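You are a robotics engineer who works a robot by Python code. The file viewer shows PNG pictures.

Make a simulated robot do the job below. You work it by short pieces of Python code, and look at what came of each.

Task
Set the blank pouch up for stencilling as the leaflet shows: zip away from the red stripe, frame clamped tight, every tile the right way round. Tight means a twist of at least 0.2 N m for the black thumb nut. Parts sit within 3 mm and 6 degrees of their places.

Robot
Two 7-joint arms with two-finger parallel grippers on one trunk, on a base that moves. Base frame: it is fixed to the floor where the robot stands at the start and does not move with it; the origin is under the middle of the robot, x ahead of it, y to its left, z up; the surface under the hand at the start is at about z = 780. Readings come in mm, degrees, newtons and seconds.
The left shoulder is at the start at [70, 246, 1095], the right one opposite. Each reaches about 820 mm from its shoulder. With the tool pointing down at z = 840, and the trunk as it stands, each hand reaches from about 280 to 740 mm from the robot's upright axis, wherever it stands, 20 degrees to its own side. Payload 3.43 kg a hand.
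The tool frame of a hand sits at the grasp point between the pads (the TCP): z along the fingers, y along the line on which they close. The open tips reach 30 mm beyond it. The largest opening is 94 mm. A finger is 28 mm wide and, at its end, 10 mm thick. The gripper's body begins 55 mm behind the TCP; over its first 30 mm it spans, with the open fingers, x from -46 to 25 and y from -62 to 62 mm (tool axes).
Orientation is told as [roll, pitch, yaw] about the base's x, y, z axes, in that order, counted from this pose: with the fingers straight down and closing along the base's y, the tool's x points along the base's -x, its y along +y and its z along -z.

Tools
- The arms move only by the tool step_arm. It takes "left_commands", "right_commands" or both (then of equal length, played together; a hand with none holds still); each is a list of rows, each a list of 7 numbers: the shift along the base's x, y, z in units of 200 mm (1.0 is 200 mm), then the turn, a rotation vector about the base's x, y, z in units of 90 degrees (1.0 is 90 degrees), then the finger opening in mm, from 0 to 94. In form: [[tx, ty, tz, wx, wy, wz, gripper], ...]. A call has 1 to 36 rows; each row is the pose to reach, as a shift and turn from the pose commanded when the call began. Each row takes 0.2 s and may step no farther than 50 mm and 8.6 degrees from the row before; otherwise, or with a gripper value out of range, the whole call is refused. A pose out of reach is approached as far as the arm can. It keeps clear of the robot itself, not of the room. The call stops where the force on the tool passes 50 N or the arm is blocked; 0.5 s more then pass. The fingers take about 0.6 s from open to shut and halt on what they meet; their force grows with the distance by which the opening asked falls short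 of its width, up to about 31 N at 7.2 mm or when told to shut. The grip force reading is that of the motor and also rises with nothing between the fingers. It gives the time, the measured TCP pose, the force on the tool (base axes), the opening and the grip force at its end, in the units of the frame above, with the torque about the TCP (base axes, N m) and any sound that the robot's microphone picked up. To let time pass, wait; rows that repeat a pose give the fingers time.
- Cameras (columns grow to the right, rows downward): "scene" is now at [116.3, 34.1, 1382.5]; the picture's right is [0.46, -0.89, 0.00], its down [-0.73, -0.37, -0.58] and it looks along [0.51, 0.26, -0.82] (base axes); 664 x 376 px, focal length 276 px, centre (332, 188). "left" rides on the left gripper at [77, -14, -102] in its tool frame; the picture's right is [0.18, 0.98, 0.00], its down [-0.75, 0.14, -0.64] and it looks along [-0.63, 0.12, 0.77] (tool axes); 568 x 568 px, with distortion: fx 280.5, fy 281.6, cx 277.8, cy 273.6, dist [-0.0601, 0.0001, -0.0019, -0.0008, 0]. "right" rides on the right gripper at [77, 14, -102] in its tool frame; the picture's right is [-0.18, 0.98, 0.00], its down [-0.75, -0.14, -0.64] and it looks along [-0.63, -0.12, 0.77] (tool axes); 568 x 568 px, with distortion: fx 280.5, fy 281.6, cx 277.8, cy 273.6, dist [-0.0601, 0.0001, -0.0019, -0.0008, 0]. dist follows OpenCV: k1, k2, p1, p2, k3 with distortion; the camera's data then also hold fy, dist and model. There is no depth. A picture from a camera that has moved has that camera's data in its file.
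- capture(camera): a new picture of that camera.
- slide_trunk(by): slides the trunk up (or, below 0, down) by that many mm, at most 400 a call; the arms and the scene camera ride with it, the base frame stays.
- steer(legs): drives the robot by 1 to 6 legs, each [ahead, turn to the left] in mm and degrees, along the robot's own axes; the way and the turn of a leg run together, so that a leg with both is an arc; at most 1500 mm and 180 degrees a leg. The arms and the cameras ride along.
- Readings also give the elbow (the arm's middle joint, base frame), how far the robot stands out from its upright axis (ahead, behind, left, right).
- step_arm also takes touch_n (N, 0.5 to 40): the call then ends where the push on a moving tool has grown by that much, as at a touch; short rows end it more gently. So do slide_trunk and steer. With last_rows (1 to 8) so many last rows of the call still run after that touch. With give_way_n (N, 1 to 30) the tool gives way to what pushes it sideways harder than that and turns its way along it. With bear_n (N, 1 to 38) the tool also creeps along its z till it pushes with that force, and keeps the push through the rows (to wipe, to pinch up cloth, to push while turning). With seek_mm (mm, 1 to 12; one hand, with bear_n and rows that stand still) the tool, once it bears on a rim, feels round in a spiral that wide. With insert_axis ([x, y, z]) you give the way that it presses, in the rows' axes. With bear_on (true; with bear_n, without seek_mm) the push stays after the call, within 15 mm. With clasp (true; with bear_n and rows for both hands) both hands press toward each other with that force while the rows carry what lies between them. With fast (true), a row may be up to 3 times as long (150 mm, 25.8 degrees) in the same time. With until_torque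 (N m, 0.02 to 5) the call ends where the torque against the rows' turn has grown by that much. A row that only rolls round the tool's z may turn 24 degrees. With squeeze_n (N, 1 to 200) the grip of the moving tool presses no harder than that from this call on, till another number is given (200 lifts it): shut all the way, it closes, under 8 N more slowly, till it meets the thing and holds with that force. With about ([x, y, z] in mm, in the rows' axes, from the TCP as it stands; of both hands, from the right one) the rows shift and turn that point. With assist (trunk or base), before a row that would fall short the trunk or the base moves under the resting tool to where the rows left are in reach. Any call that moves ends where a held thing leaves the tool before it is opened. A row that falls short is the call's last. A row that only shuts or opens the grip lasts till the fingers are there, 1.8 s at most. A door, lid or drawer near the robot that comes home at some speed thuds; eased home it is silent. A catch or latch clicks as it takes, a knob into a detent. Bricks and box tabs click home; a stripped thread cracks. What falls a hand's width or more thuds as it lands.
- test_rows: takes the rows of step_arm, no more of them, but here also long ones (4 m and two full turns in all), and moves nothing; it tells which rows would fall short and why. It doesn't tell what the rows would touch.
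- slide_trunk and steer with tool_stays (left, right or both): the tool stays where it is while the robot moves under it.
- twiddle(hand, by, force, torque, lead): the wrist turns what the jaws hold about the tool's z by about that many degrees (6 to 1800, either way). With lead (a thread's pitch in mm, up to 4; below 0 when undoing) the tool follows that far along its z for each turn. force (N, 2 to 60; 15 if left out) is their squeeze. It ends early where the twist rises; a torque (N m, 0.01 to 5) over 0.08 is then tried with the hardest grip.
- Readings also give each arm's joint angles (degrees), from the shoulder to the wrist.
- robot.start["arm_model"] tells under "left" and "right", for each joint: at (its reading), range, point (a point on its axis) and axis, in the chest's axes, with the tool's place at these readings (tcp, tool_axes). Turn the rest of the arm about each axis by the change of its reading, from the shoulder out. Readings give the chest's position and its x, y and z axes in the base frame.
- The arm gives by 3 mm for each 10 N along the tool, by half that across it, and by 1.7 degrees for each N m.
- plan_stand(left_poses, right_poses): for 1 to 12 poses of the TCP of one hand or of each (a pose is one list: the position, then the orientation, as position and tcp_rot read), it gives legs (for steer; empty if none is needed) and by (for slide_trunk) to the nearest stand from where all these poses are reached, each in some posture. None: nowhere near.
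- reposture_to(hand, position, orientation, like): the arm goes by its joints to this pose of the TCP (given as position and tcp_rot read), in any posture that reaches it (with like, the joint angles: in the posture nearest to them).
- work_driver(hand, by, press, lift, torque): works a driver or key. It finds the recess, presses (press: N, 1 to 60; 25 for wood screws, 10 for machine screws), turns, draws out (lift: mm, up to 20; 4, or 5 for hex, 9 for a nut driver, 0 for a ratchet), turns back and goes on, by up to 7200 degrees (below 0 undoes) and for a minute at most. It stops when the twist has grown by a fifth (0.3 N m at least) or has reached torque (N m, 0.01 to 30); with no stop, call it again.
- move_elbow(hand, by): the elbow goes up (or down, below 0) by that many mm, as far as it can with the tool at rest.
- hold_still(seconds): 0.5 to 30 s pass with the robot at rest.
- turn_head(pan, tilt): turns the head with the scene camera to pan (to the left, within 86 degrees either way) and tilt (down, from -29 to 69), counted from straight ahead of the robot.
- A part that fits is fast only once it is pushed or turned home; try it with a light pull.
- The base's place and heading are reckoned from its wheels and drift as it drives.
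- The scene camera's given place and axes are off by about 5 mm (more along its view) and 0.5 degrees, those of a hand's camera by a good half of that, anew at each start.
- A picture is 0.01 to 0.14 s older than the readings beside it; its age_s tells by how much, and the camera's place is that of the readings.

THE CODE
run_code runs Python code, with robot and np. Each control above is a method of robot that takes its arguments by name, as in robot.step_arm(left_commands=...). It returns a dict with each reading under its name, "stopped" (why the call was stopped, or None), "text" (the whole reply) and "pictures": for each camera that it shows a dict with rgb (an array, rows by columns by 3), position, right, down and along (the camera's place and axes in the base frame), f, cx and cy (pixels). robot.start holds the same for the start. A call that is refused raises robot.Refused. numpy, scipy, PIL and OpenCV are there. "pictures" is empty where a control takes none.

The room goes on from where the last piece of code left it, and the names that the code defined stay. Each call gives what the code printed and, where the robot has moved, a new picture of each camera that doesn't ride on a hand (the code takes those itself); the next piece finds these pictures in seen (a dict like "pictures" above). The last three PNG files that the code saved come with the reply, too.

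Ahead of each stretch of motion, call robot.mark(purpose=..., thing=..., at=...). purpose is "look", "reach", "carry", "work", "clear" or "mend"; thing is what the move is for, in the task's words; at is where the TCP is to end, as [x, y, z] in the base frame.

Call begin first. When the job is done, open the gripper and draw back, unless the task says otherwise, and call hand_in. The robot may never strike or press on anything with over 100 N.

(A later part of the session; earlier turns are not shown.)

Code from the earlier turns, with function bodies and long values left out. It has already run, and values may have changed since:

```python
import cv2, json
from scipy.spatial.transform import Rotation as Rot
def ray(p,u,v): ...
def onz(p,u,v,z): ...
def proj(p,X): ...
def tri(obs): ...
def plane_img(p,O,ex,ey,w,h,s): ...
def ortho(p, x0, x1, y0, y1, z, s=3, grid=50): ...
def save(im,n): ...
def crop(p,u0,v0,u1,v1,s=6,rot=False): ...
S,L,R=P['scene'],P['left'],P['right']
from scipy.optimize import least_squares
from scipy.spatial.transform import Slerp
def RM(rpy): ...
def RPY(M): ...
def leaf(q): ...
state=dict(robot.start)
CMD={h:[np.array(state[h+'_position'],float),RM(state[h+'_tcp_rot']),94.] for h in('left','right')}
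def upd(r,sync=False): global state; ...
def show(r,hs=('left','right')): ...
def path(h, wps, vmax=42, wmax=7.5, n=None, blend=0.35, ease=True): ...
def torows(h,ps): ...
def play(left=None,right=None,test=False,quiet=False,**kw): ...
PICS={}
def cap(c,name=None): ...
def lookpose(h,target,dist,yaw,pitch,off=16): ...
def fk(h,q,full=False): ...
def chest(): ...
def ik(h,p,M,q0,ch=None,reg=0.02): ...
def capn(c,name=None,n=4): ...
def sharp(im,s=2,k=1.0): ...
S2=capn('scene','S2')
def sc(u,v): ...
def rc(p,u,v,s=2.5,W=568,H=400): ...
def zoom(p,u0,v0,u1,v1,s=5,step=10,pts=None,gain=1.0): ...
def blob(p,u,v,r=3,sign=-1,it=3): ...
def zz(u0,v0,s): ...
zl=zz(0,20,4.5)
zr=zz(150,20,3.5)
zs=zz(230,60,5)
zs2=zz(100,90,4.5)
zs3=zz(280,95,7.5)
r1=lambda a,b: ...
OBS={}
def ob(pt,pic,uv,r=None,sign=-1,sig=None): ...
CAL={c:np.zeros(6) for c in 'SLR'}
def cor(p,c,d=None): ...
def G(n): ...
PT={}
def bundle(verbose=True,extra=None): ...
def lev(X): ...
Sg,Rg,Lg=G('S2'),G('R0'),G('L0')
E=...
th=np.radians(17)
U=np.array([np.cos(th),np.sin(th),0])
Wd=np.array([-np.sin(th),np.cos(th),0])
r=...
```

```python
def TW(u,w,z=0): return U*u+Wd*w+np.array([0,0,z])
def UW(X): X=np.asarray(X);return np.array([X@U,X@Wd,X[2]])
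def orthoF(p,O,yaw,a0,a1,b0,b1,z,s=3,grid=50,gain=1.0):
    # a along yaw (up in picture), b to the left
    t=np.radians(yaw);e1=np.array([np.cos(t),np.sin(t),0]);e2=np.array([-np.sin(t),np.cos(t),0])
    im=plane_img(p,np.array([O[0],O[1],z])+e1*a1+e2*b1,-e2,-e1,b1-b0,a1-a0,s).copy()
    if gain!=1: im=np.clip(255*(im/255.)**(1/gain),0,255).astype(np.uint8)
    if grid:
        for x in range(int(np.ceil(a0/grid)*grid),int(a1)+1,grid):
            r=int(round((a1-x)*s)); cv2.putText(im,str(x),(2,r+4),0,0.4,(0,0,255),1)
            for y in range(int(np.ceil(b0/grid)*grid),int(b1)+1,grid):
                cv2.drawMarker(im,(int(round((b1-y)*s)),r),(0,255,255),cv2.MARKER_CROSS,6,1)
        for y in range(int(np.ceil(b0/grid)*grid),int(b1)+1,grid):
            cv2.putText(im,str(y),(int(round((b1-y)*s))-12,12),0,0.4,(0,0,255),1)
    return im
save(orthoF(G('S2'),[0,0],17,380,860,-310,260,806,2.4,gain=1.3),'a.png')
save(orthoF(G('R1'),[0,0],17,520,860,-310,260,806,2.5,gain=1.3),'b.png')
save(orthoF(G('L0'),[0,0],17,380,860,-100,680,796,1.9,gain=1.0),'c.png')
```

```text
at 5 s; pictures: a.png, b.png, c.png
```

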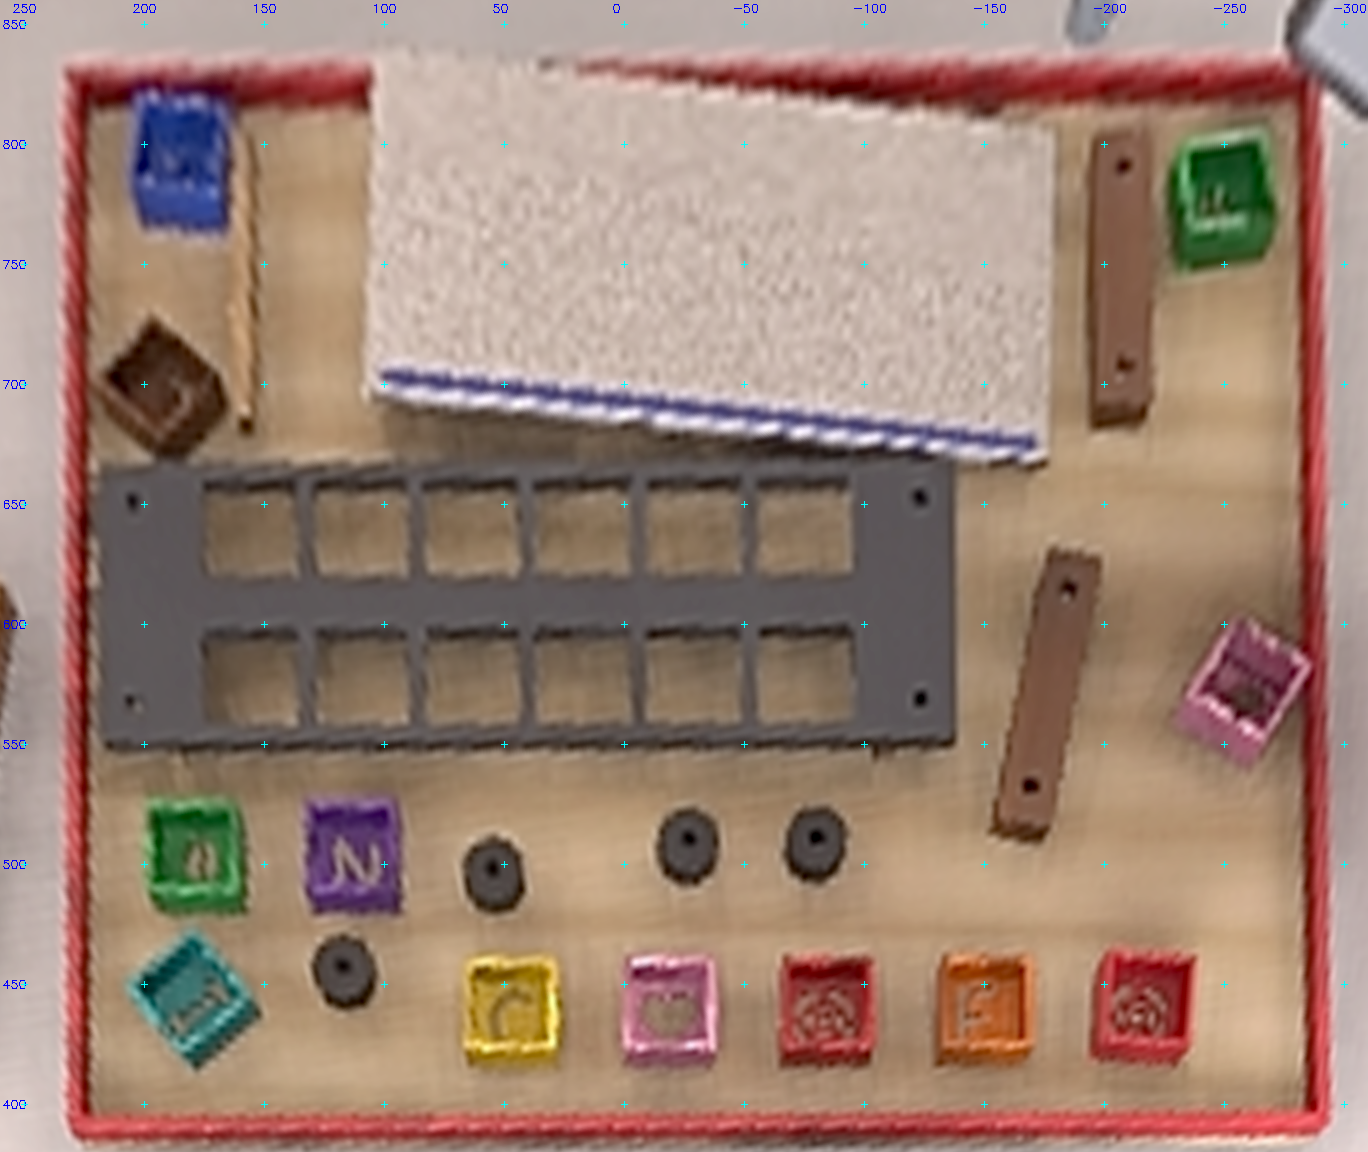

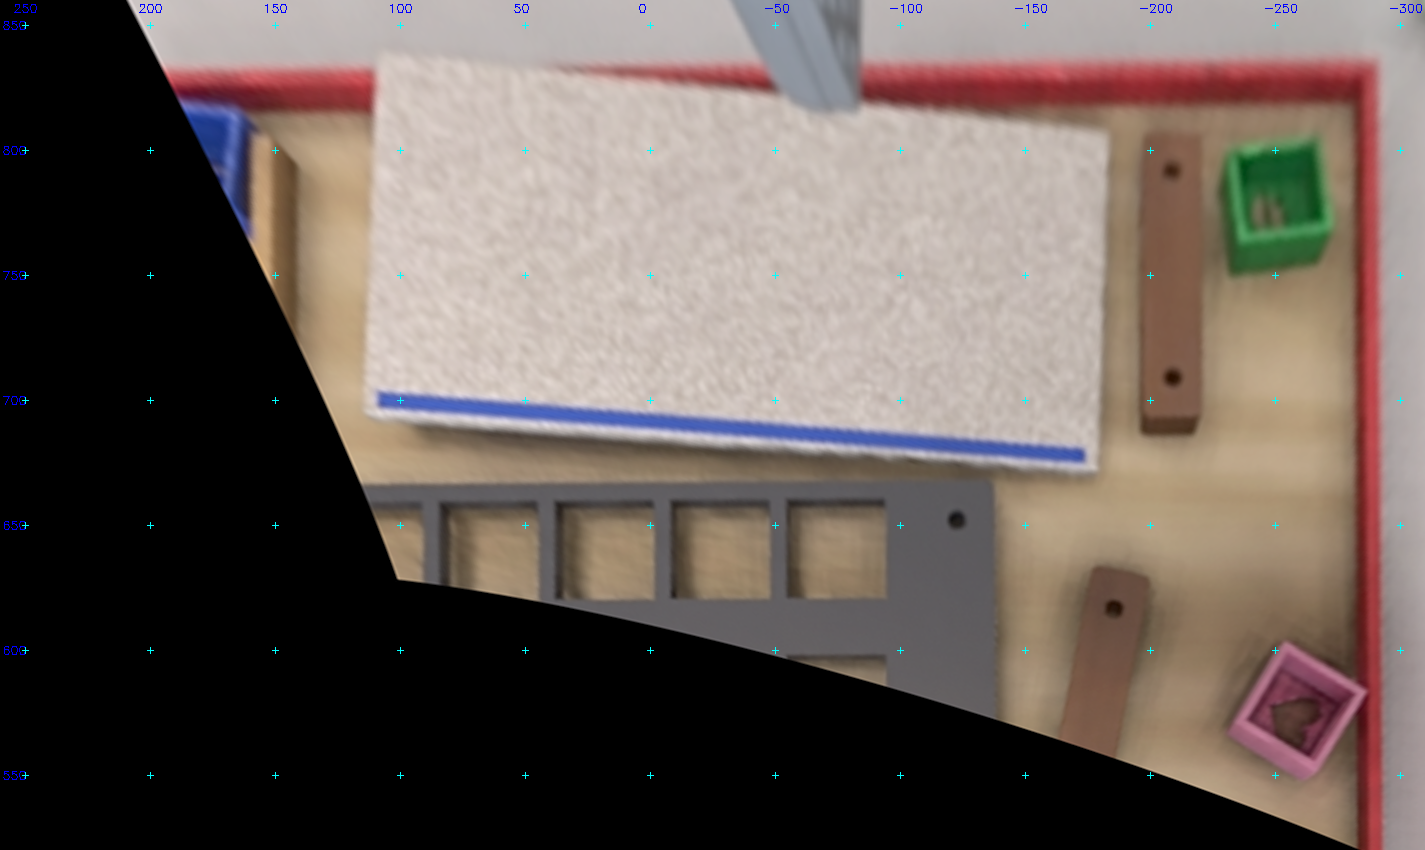

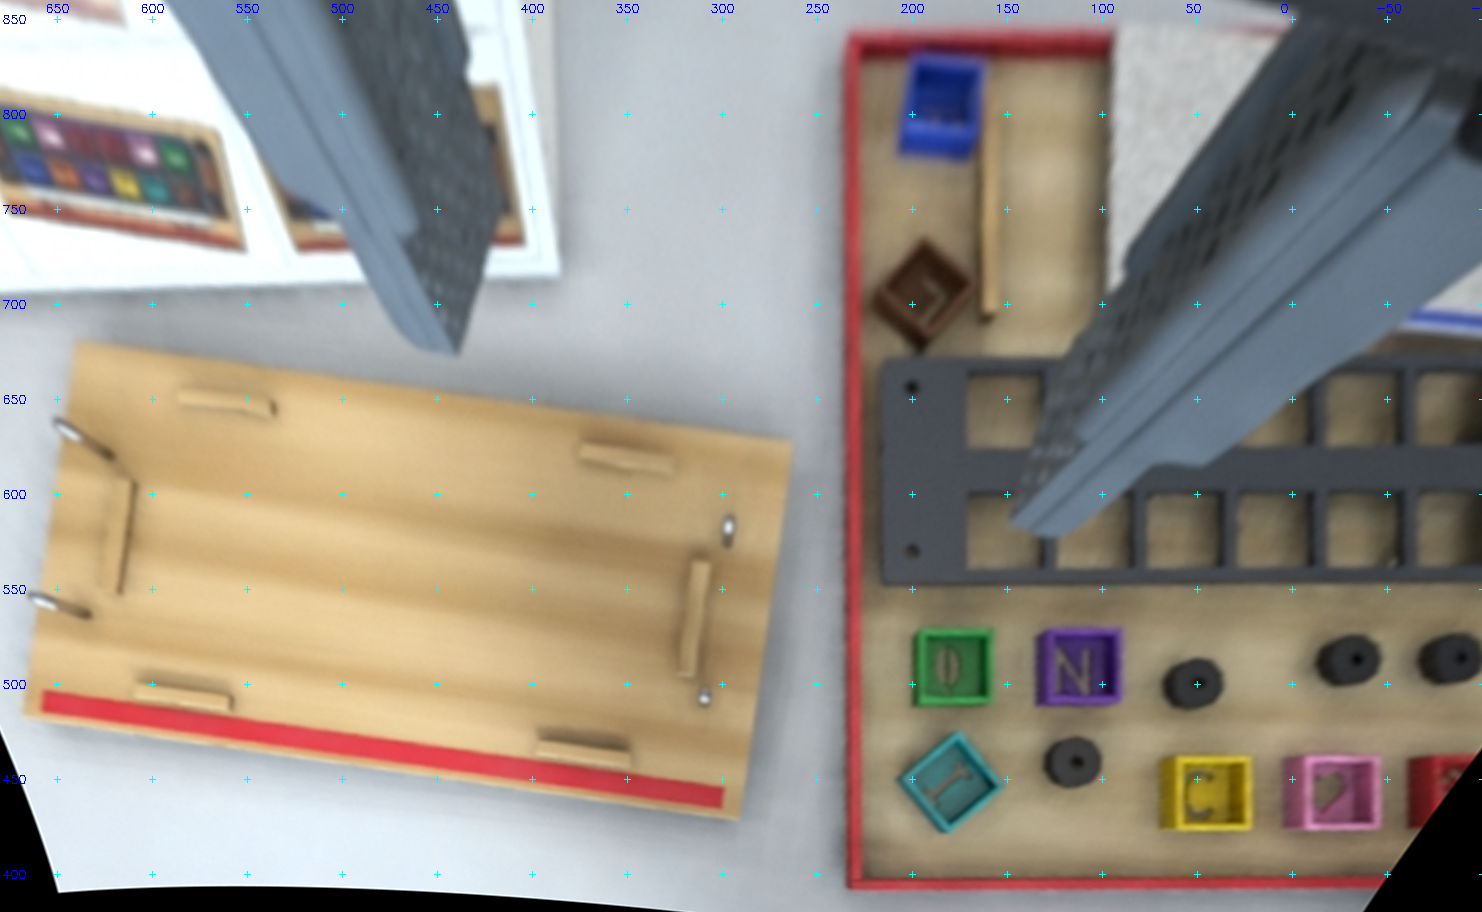

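```python
TILES={'green2':(785,-250,5),'pink2':(577,-259,-32),'red2':(444,-216,0),'E':(444,-150,0),'red1':(444,-85,0),'pink1':(444,-19,0),'C':(444,46,0),'I':(448,180,-48),'green1':(509,179,0),'N':(509,112,0),'L':(700,193,45),'P':(800,185,0)}
def standT(u,w,hd,cz):
    A=Rot.from_euler('z',17+hd,degrees=True).as_matrix();return TW(u,w,cz),A
def side(el,az,cam=1):
    # tool z: azimuth az, el degrees below level; y in the vertical plane; cam=+1: camera on the right of the tool's heading
    a=np.radians(az);e=np.radians(el);z=np.array([np.cos(a)*np.cos(e),np.sin(a)*np.cos(e),-np.sin(e)]);x=cam*np.array([np.sin(a),-np.cos(a),0]);return np.array([x,np.cross(z,x),z]).T
def rowsto(h,poses,ch):
    c0,A0=chest();c,A=ch;out=[]
    for p,M in poses: out.append((c0+A0@A.T@(np.array(p)-c),A0@A.T@M,60))
    return out
def tst(poses,ch,h='left'):
    try:
        r=robot.test_rows(**{h+'_commands':torows(h,rowsto(h,poses,ch))});return r['text'].split('\n')[0][:230]
    except robot.Refused as e: return 'REF '+str(e)
mid=(TW(600,200,950),RM([0,0,0]))
for st in[(115,-25,-35,1180)]:
    ch=standT(*st);print('shoulder',UW(ch[0]+ch[1]@[70,246,0]))
    for n,(u,w,a) in TILES.items():
        for sg in(-90,90):
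            M=RM([0,0,17+a+sg]);print(n,sg,tst([mid,(TW(u,w,870),M),(TW(u,w,823),M)],ch))
    for n,(u,w) in dict(cFL=(595,575),cNL=(533,584),cFR=(565,347),cNR=(503,356)).items():
        for sg in(-90,90):
            M=RM([0,0,8.5+sg]);print(n,sg,tst([mid,(TW(u,w,880),M),(TW(u,w,835),M)],ch))
```

```text
shoulder [ 313.44  136.36 1180.  ]
green2 -90 every row is in reach
green2 90 left hand would fall short: row 3 (row 3: the arm is stretched; short by 20.0 mm and 0.0 degrees; the last pose is in reach with the trunk moved by -50.0 mm; with assist the robot looks for a place from which the rows are in reach
pink2 -90 every row is in reach
pink2 90 left hand would fall short: row 2 (row 2: the arm would meet the robot's body; short by 116.0 mm and 19.0 degrees; another posture of the arm reaches the last pose; with assist the robot looks for a place from which the rows are i
red2 -90 every row is in reach
red2 90 left hand would fall short: row 2, 3 (row 2: joint 4 at its end (1 is at the shoulder); short by 336.0 mm and 82.0 degrees; another posture of the arm reaches the last pose; with assist the robot looks for a place from which the r
E -90 left hand would fall short: row 2 (row 2: joint 4 at its end (1 is at the shoulder); short by 290.0 mm and 55.0 degrees; another posture of the arm reaches the last pose; with assist the robot looks for a place from which the rows
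E 90 left hand would fall short: row 2, 3 (row 2: joint 4 at its end (1 is at the shoulder); short by 302.0 mm and 84.0 degrees; another posture of the arm reaches the last pose; with assist the robot looks for a place from which the r
red1 -90 left hand would fall short: row 2, 3 (row 2: joint 4 at its end (1 is at the shoulder); short by 249.0 mm and 55.0 degrees; another posture of the arm reaches the last pose; with assist the robot looks for a place from which the r
red1 90 left hand would fall short: row 2, 3 (row 2: joint 4 at its end (1 is at the shoulder); short by 259.0 mm and 84.0 degrees; another posture of the arm reaches the last pose; with assist the robot looks for a place from which the r
pink1 -90 left hand would fall short: row 2, 3 (row 2: joint 4 at its end (1 is at the shoulder); short by 209.0 mm and 55.0 degrees; another posture of the arm reaches the last pose; with assist the robot looks for a place from which the r
pink1 90 left hand would fall short: row 2, 3 (row 2: joint 4 at its end (1 is at the shoulder); short by 217.0 mm and 84.0 degrees; another posture of the arm reaches the last pose; with assist the robot looks for a place from which the r
C -90 left hand would fall short: row 2, 3 (row 2: joint 4 at its end (1 is at the shoulder); short by 174.0 mm and 55.0 degrees; the last pose is in reach with the trunk moved by 50.0 mm; with assist the robot looks for a place from wh
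C 90 left hand would fall short: row 2, 3 (row 2: joint 4 at its end (1 is at the shoulder); short by 181.0 mm and 84.0 degrees; the last pose is in reach with the trunk moved by 50.0 mm; with assist the robot looks for a place from wh
I -90 left hand would fall short: row 2, 3 (row 2: joint 4 at its end (1 is at the shoulder); short by 125.0 mm and 87.0 degrees; the last pose is in reach with the trunk moved by 50.0 mm; with assist the robot looks for a place from wh
I 90 left hand would fall short: row 2, 3 (row 2: joint 4 at its end (1 is at the shoulder); short by 119.0 mm and 41.0 degrees; the last pose is in reach with the trunk moved by 50.0 mm; with assist the robot looks for a place from wh
green1 -90 left hand would fall short: row 2 (row 2: joint 4 at its end (1 is at the shoulder); short by 51.0 mm and 30.0 degrees; another posture of the arm reaches the last pose; with assist the robot looks for a place from which the rows 
green1 90 left hand would fall short: row 2 (row 2: joint 4 at its end (1 is at the shoulder); short by 64.0 mm and 56.0 degrees; another posture of the arm reaches the last pose; with assist the robot looks for a place from which the rows 
N -90 left hand would fall short: row 2 (row 2: joint 4 at its end (1 is at the shoulder); short by 73.0 mm and 36.0 degrees; another posture of the arm reaches the last pose; with assist the robot looks for a place from which the rows 
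N 90 left hand would fall short: row 2 (row 2: joint 4 at its end (1 is at the shoulder); short by 89.0 mm and 64.0 degrees; another posture of the arm reaches the last pose; with assist the robot looks for a place from which the rows 
L -90 every row is in reach
L 90 every row is in reach
P -90 every row is in reach
P 90 every row is in reach
cFL -90 every row is in reach
cFL 90 every row is in reach
cNL -90 every row is in reach
cNL 90 every row is in reach
cFR -90 every row is in reach
cFR 90 every row is in reach
cNR -90 every row is in reach
cNR 90 every row is in reach
at 5 s; pictures: scene
```

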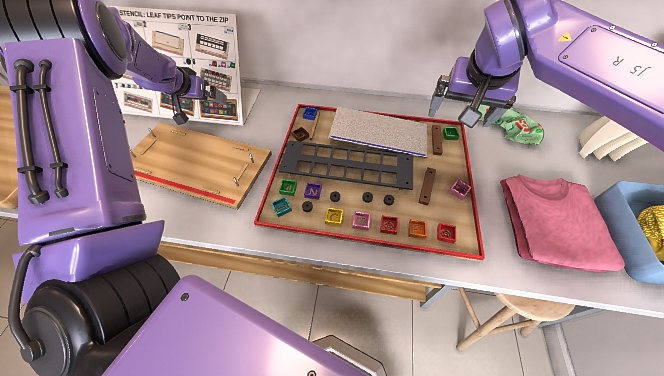

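```python
for j4 in(2,10,20,30,90,120,130,140,144):
    T,M,pts=fk('left',[0,0,0,j4,0,0,0],True);print(j4,np.linalg.norm(pts[5]-pts[1]))
ch=standT(115,-25,-35,1180)
q=np.array(state['left_joint angles'])
q1,e=ik('left',*mid,q,ch);print(q1,e)
print(ik('left',TW(509,112,870),RM([0,0,-73]),q1,ch))
print(robot.test_rows(left_commands=torows('left',rowsto('left',[mid,(TW(509,112,870),RM([0,0,-73]))],ch)))['text'])
def short(s): return 'ok' if 'every row' in s else s[27:120]
for st in[(40,-20,-20,1180),(20,-20,-20,1180)]:
    ch=standT(*st);print('shoulder',UW(ch[0]+ch[1]@[70,246,0]))
    for n,(u,w,a) in TILES.items():
        print(n,[short(tst([mid,(TW(u,w,880),M),(TW(u,w,823),M)],ch)) for M in(RM([0,0,17+a-90]),RM([0,0,17+a+90]))])
```

```text
2 624.9653695637558
10 626.8305980470753
20 624.8898131543119
30 618.2177162722122
90 484.22018369967606
120 365.4338377621271
130 320.0558664328579
140 272.4281765718806
144 252.8512826533824
[148.97   1.58 -48.35 135.05  55.62 -35.49 -59.49] 0.008766048067994584
(array([ 144.71,   15.76,  -22.56,  144.  ,   33.99,   -2.11, -115.24]), np.float64(15.848113263997917))
left hand would fall short: row 2 (row 2: joint 4 at its end (1 is at the shoulder); short by 73.0 mm and 36.0 degrees; the last pose is in reach with the trunk moved by 50.0 mm; with assist the robot looks for a place from which the rows are in reach)
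shoulder [ 189.92  187.22 1180.  ]
green2 [' row 2, 3 (row 2: the arm is stretched; short by 138.0 mm and 20.0 degrees; no clear posture ', ' row 2, 3 (row 2: the arm is stretched; short by 136.0 mm and 31.0 degrees; no clear posture ']
pink2 [' row 2, 3 (row 2: the arm would meet the other arm; short by 95.0 mm and 21.0 degrees; anothe', ' row 2, 3 (row 2: the arm would meet the other arm; short by 110.0 mm and 18.0 degrees; anoth']
red2 ['ok', " row 2, 3 (row 2: the arm would meet the robot's body; short by 70.0 mm and 16.0 degrees; ano"]
E ['ok', " row 2 (row 2: the arm would meet the robot's body; short by 30.0 mm and 8.0 degrees; another"]
red1 ['ok', 'ok']
pink1 ['ok', 'ok']
C ['ok', 'ok']
I ['ok', 'ok']
green1 ['ok', 'ok']
N ['ok', 'ok']
L ['ok', 'ok']
P [' row 3 (row 3: the arm is stretched; short by 10.0 mm and 0.0 degrees; the last pose is in re', ' row 3 (row 3: the arm is stretched; short by 19.0 mm and 0.0 degrees; the last pose is in re']
shoulder [ 169.92  187.22 1180.  ]
green2 [' row 2, 3 (row 2: the arm is stretched; short by 162.0 mm and 23.0 degrees; no clear posture ', ' row 2, 3 (row 2: the arm is stretched; short by 159.0 mm and 37.0 degrees; no clear posture ']
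pink2 [" row 2, 3 (row 2: the arm would meet the robot's body; short by 127.0 mm and 29.0 degrees; an", ' row 2, 3 (row 2: the arm would meet the other arm; short by 134.0 mm and 22.0 degrees; anoth']
red2 ['ok', " row 2, 3 (row 2: the arm would meet the robot's body; short by 58.0 mm and 14.0 degrees; ano"]
E ['ok', " row 2 (row 2: the arm would meet the robot's body; short by 10.0 mm and 3.0 degrees; another"]
red1 ['ok', 'ok']
pink1 ['ok', 'ok']
C ['ok', 'ok']
I ['ok', 'ok']
green1 ['ok', 'ok']
N ['ok', 'ok']
L ['ok', 'ok']
P [' row 2, 3 (row 2: the arm is stretched; short by 12.0 mm and 4.0 degrees; no clear posture re', ' row 2, 3 (row 2: the arm is stretched; short by 11.0 mm and 5.0 degrees; no clear posture re']
at 5 s; pictures: scene
```

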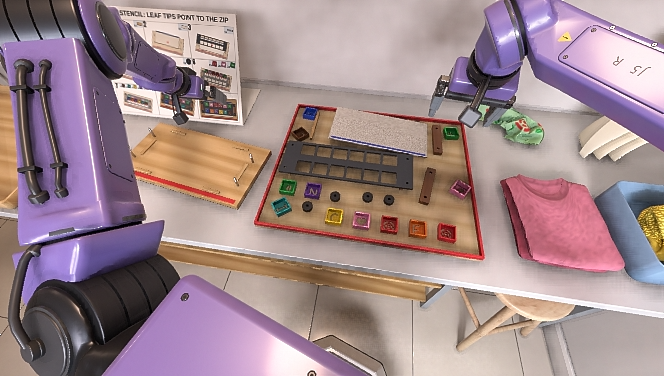

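```python
R1g=G('R1')
print('wall',[UW(onz(R1g,*r1(*p),784)) for p in[(0,530),(500,415),(800,345),(1180,255)]],[UW(onz(Sg,*zs(*p),784)) for p in[(100,110),(900,190)]])
print('cabinet',[UW(onz(Rg,*p,0)) for p in[(0,58),(70,137),(120,194)]],[UW(onz(Sg,*p,0)) for p in[(542,328),(553,375)]])
for pos,yaw in[([330,-330,1080],0),([330,-330,1080],-40),([360,-360,1080],-60)]:
    print(ik('right',pos,RM([0,0,yaw]),state['right_joint angles']))
chB=standT(15,0,-30,1095)
view=([400,625,950],RM([0,15,8.5]))
for cam in(1,-1):
    poses=[view,(TW(690,260,950),side(50,-50,cam) ),(TW(755,150,880),side(24,-75,cam)),(TW(758,110,860),side(22,-75,cam))]
    print(cam,tst(poses,chB))
    q=np.array(state['left_joint angles'])
    from itertools import product
    P_=[(CMD['left'][0],CMD['left'][1])]+poses+[(TW(720,80,1000),side(35,-70,cam)),(TW(620,30,1020),side(40,-10,cam)),(TW(560,100,1020),side(40,50,cam)),(TW(530,300,960),side(24,98,cam)),(TW(530,320,860),side(22,98,cam))]
    for a,b in zip(P_[:-1],P_[1:]):
        sl=Slerp([0,1],Rot.from_matrix([a[1],b[1]]))
        for t in np.linspace(0,1,8)[1:]:
            q,e=ik('left',np.array(a[0])*(1-t)+np.array(b[0])*t,sl(t).as_matrix(),q,chB)
        print(q.round(0),round(e,1))
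```

```text
wall [array([959.06, 272.33, 784.  ]), array([967.09, -90.88, 784.  ]), array([ 972.9 , -348.94,  784.  ]), array([ 983.74, -789.5 ,  784.  ])] [array([949.21, 444.85, 784.  ]), array([ 954.86, -131.23,  784.  ])]
cabinet [array([-200.89, -918.35,    0.  ]), array([ 134.51, -910.74,    0.  ]), array([ 419.72, -913.69,    0.  ])] [array([ 474.27, -905.92,    0.  ]), array([ 295.54, -905.56,    0.  ])]
(array([ 170.  ,   79.81,   41.21,  130.82,   67.85,  132.73, -172.  ]), np.float64(36.811675858495015))
(array([ 130.8 ,   86.63,   83.24,  128.79,   51.25,  151.86, -155.98]), np.float64(0.02052498825873571))
(array([ 130.99,   85.68,   80.04,  121.55,   46.49,  151.95, -143.52]), np.float64(0.019361561404577596))
1 every row is in reach
[135.  27. -70.  82.  47. -83. -36.] 0.0
[148.  28. -48.  90.  76. -75. -12.] 0.0
[ 107.   47.   -4.   47.   86. -104.   -4.] 0.0
[ 102.   43.   -0.   46.   89. -101.   -6.] 0.0
[142.  27. -25.  80.  80. -85.  -6.] 0.0
[168. -14. -19. 133. 126. -28. -20.] 0.0
[170. -23.  -3. 132. 117.  36.  16.] 19.9
[142. -18. -28. 131. 109.  51.  43.] 0.0
[120. -14. -29. 124. 105.  45.  63.] 0.0
-1 every row is in reach
[135.  27. -70.  82.  47. -83. -36.] 0.0
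[ 170.   48.  -38.   89.   30.  -60. -172.] 4.9
[  89.   66.   60.   47.   29.  -93. -172.] 0.0
[  76.   63.   78.   46.   22.  -89. -172.] 0.0
[ 103.   79.   77.   80.  -17.  -75. -138.] 0.0
[ 107.   88.   82.  133. -102.  -75.  -14.] 0.0
[ 124.   71.   65.  136.  -57. -153.   90.] 0.0
[ 170.   60.  -12.  131.  -50. -149.  124.] 0.0
[ 145.   72.   -2.  124.  -65. -149.  130.] 0.0
at 5 s; pictures: scene
```

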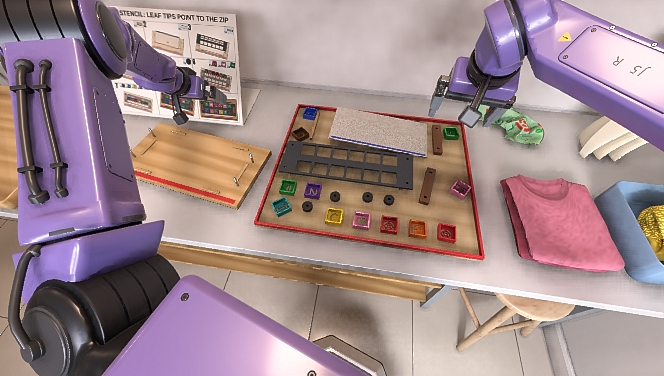

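```python
pl=path('left',[view]);pr=path('right',[([440,-330,1070],[0,0,-40])]);pl=path('left',[view],n=len(pr))
r=play(left=pl,right=pr,test=True)
if 'every row' in r['text']:
    robot.mark(purpose='reach',thing='blank pouch (over the board on the way; right hand parks)',at=view[0])
    play(left=pl,right=pr)
    L3=capn('left','L3');S3=capn('scene','S3')
    save(crop(L3,0,0,568,340,2.6,True),'a.png')
    save(orthoF(G('L3'),[393.6,606.5],8.5,-120,120,-210,210,796,3.5),'b.png')
```

```text
every row is in reach
t 7.4 stopped: None
  left [399.9, 624.4, 950.4] [0.0, 14.6, 8.4] F [0.6, 0.4, -1.3] T [0.01, -0.01, -0.02] gap 94.2 gf 0.1 J [129.7, 18.7, -51.6, 72.0, 45.2, -88.3, -23.9]
  right [440.4, -330.2, 1071.0] [-0.1, 0.1, -40.0] F [-0.5, -0.1, -0.5] T [0.0, -0.04, -0.03] gap 93.9 gf 0.1 J [140.2, 68.4, 59.9, 108.4, 67.0, 126.5, -147.5]
at 7 s; pictures: scene, a.png, b.png
```

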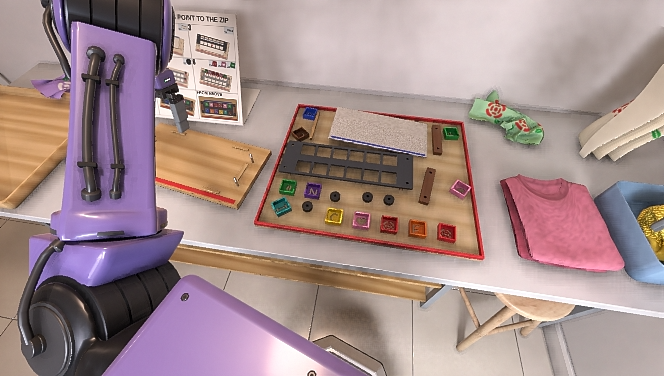

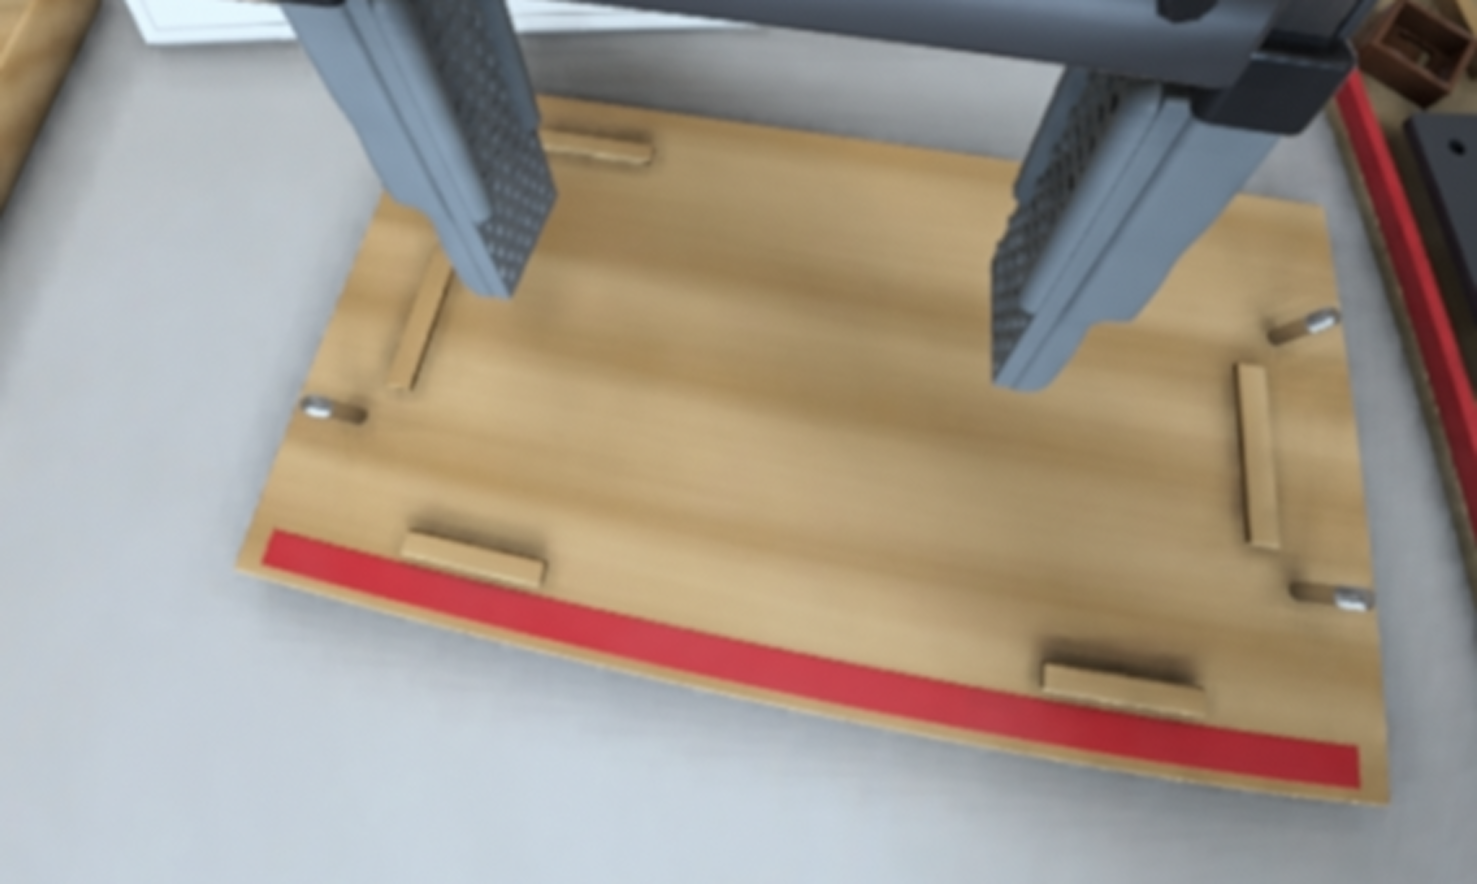

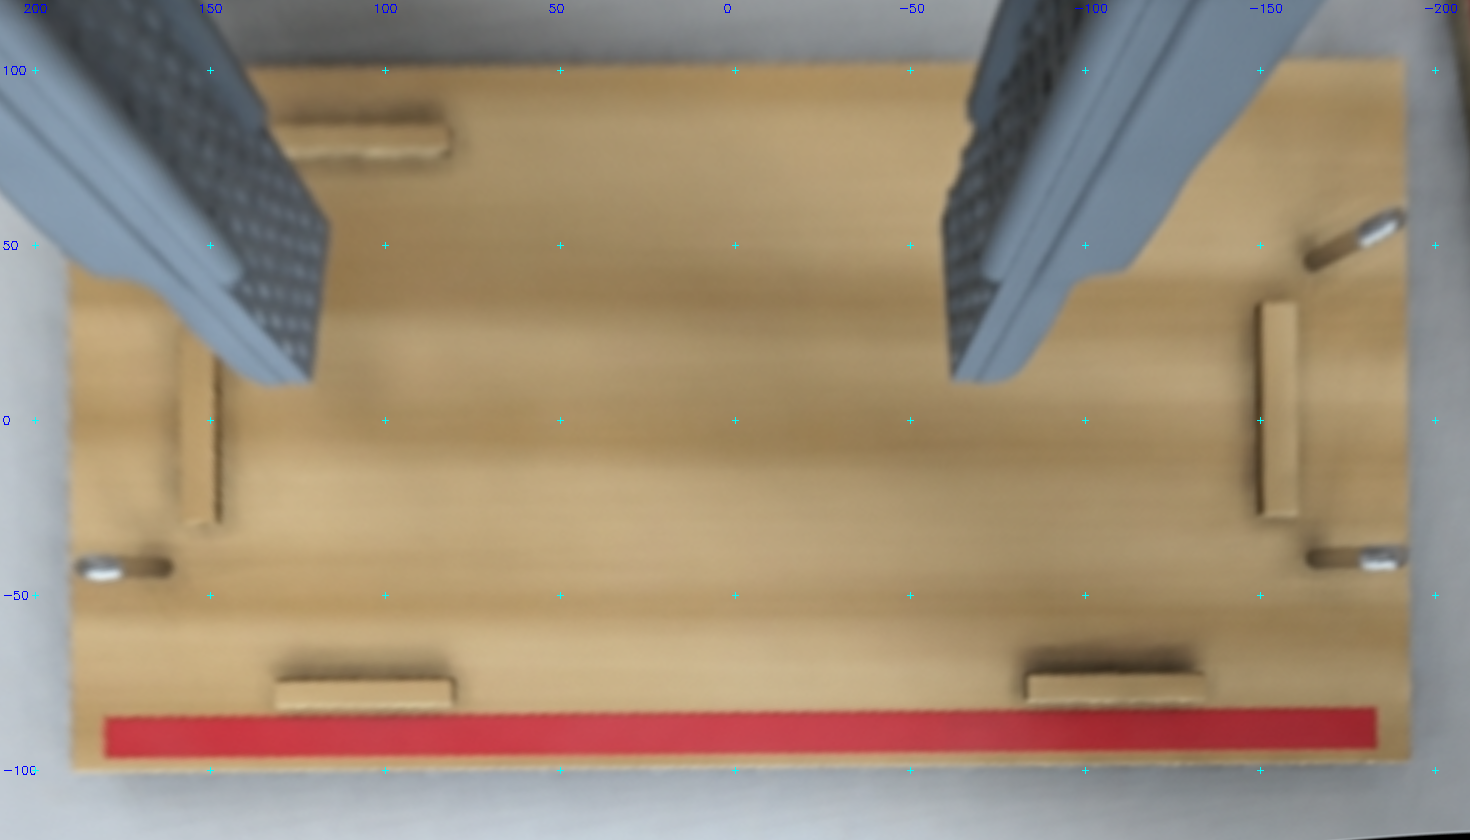

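```python
r3=lambda a,b:rc(None,a,b,2.6,568,340)[1:]
save(np.hstack([zoom(L3,20,20,140,280,5),zoom(L3,380,90,500,350,5)]),'a.png')
save(zoom(L,255,45,568,230,4.6),'b.png')
save(zoom(PICS['S1'],105,110,280,215,8),'c.png')
```

```text
at 7 s; pictures: a.png, b.png, c.png
```

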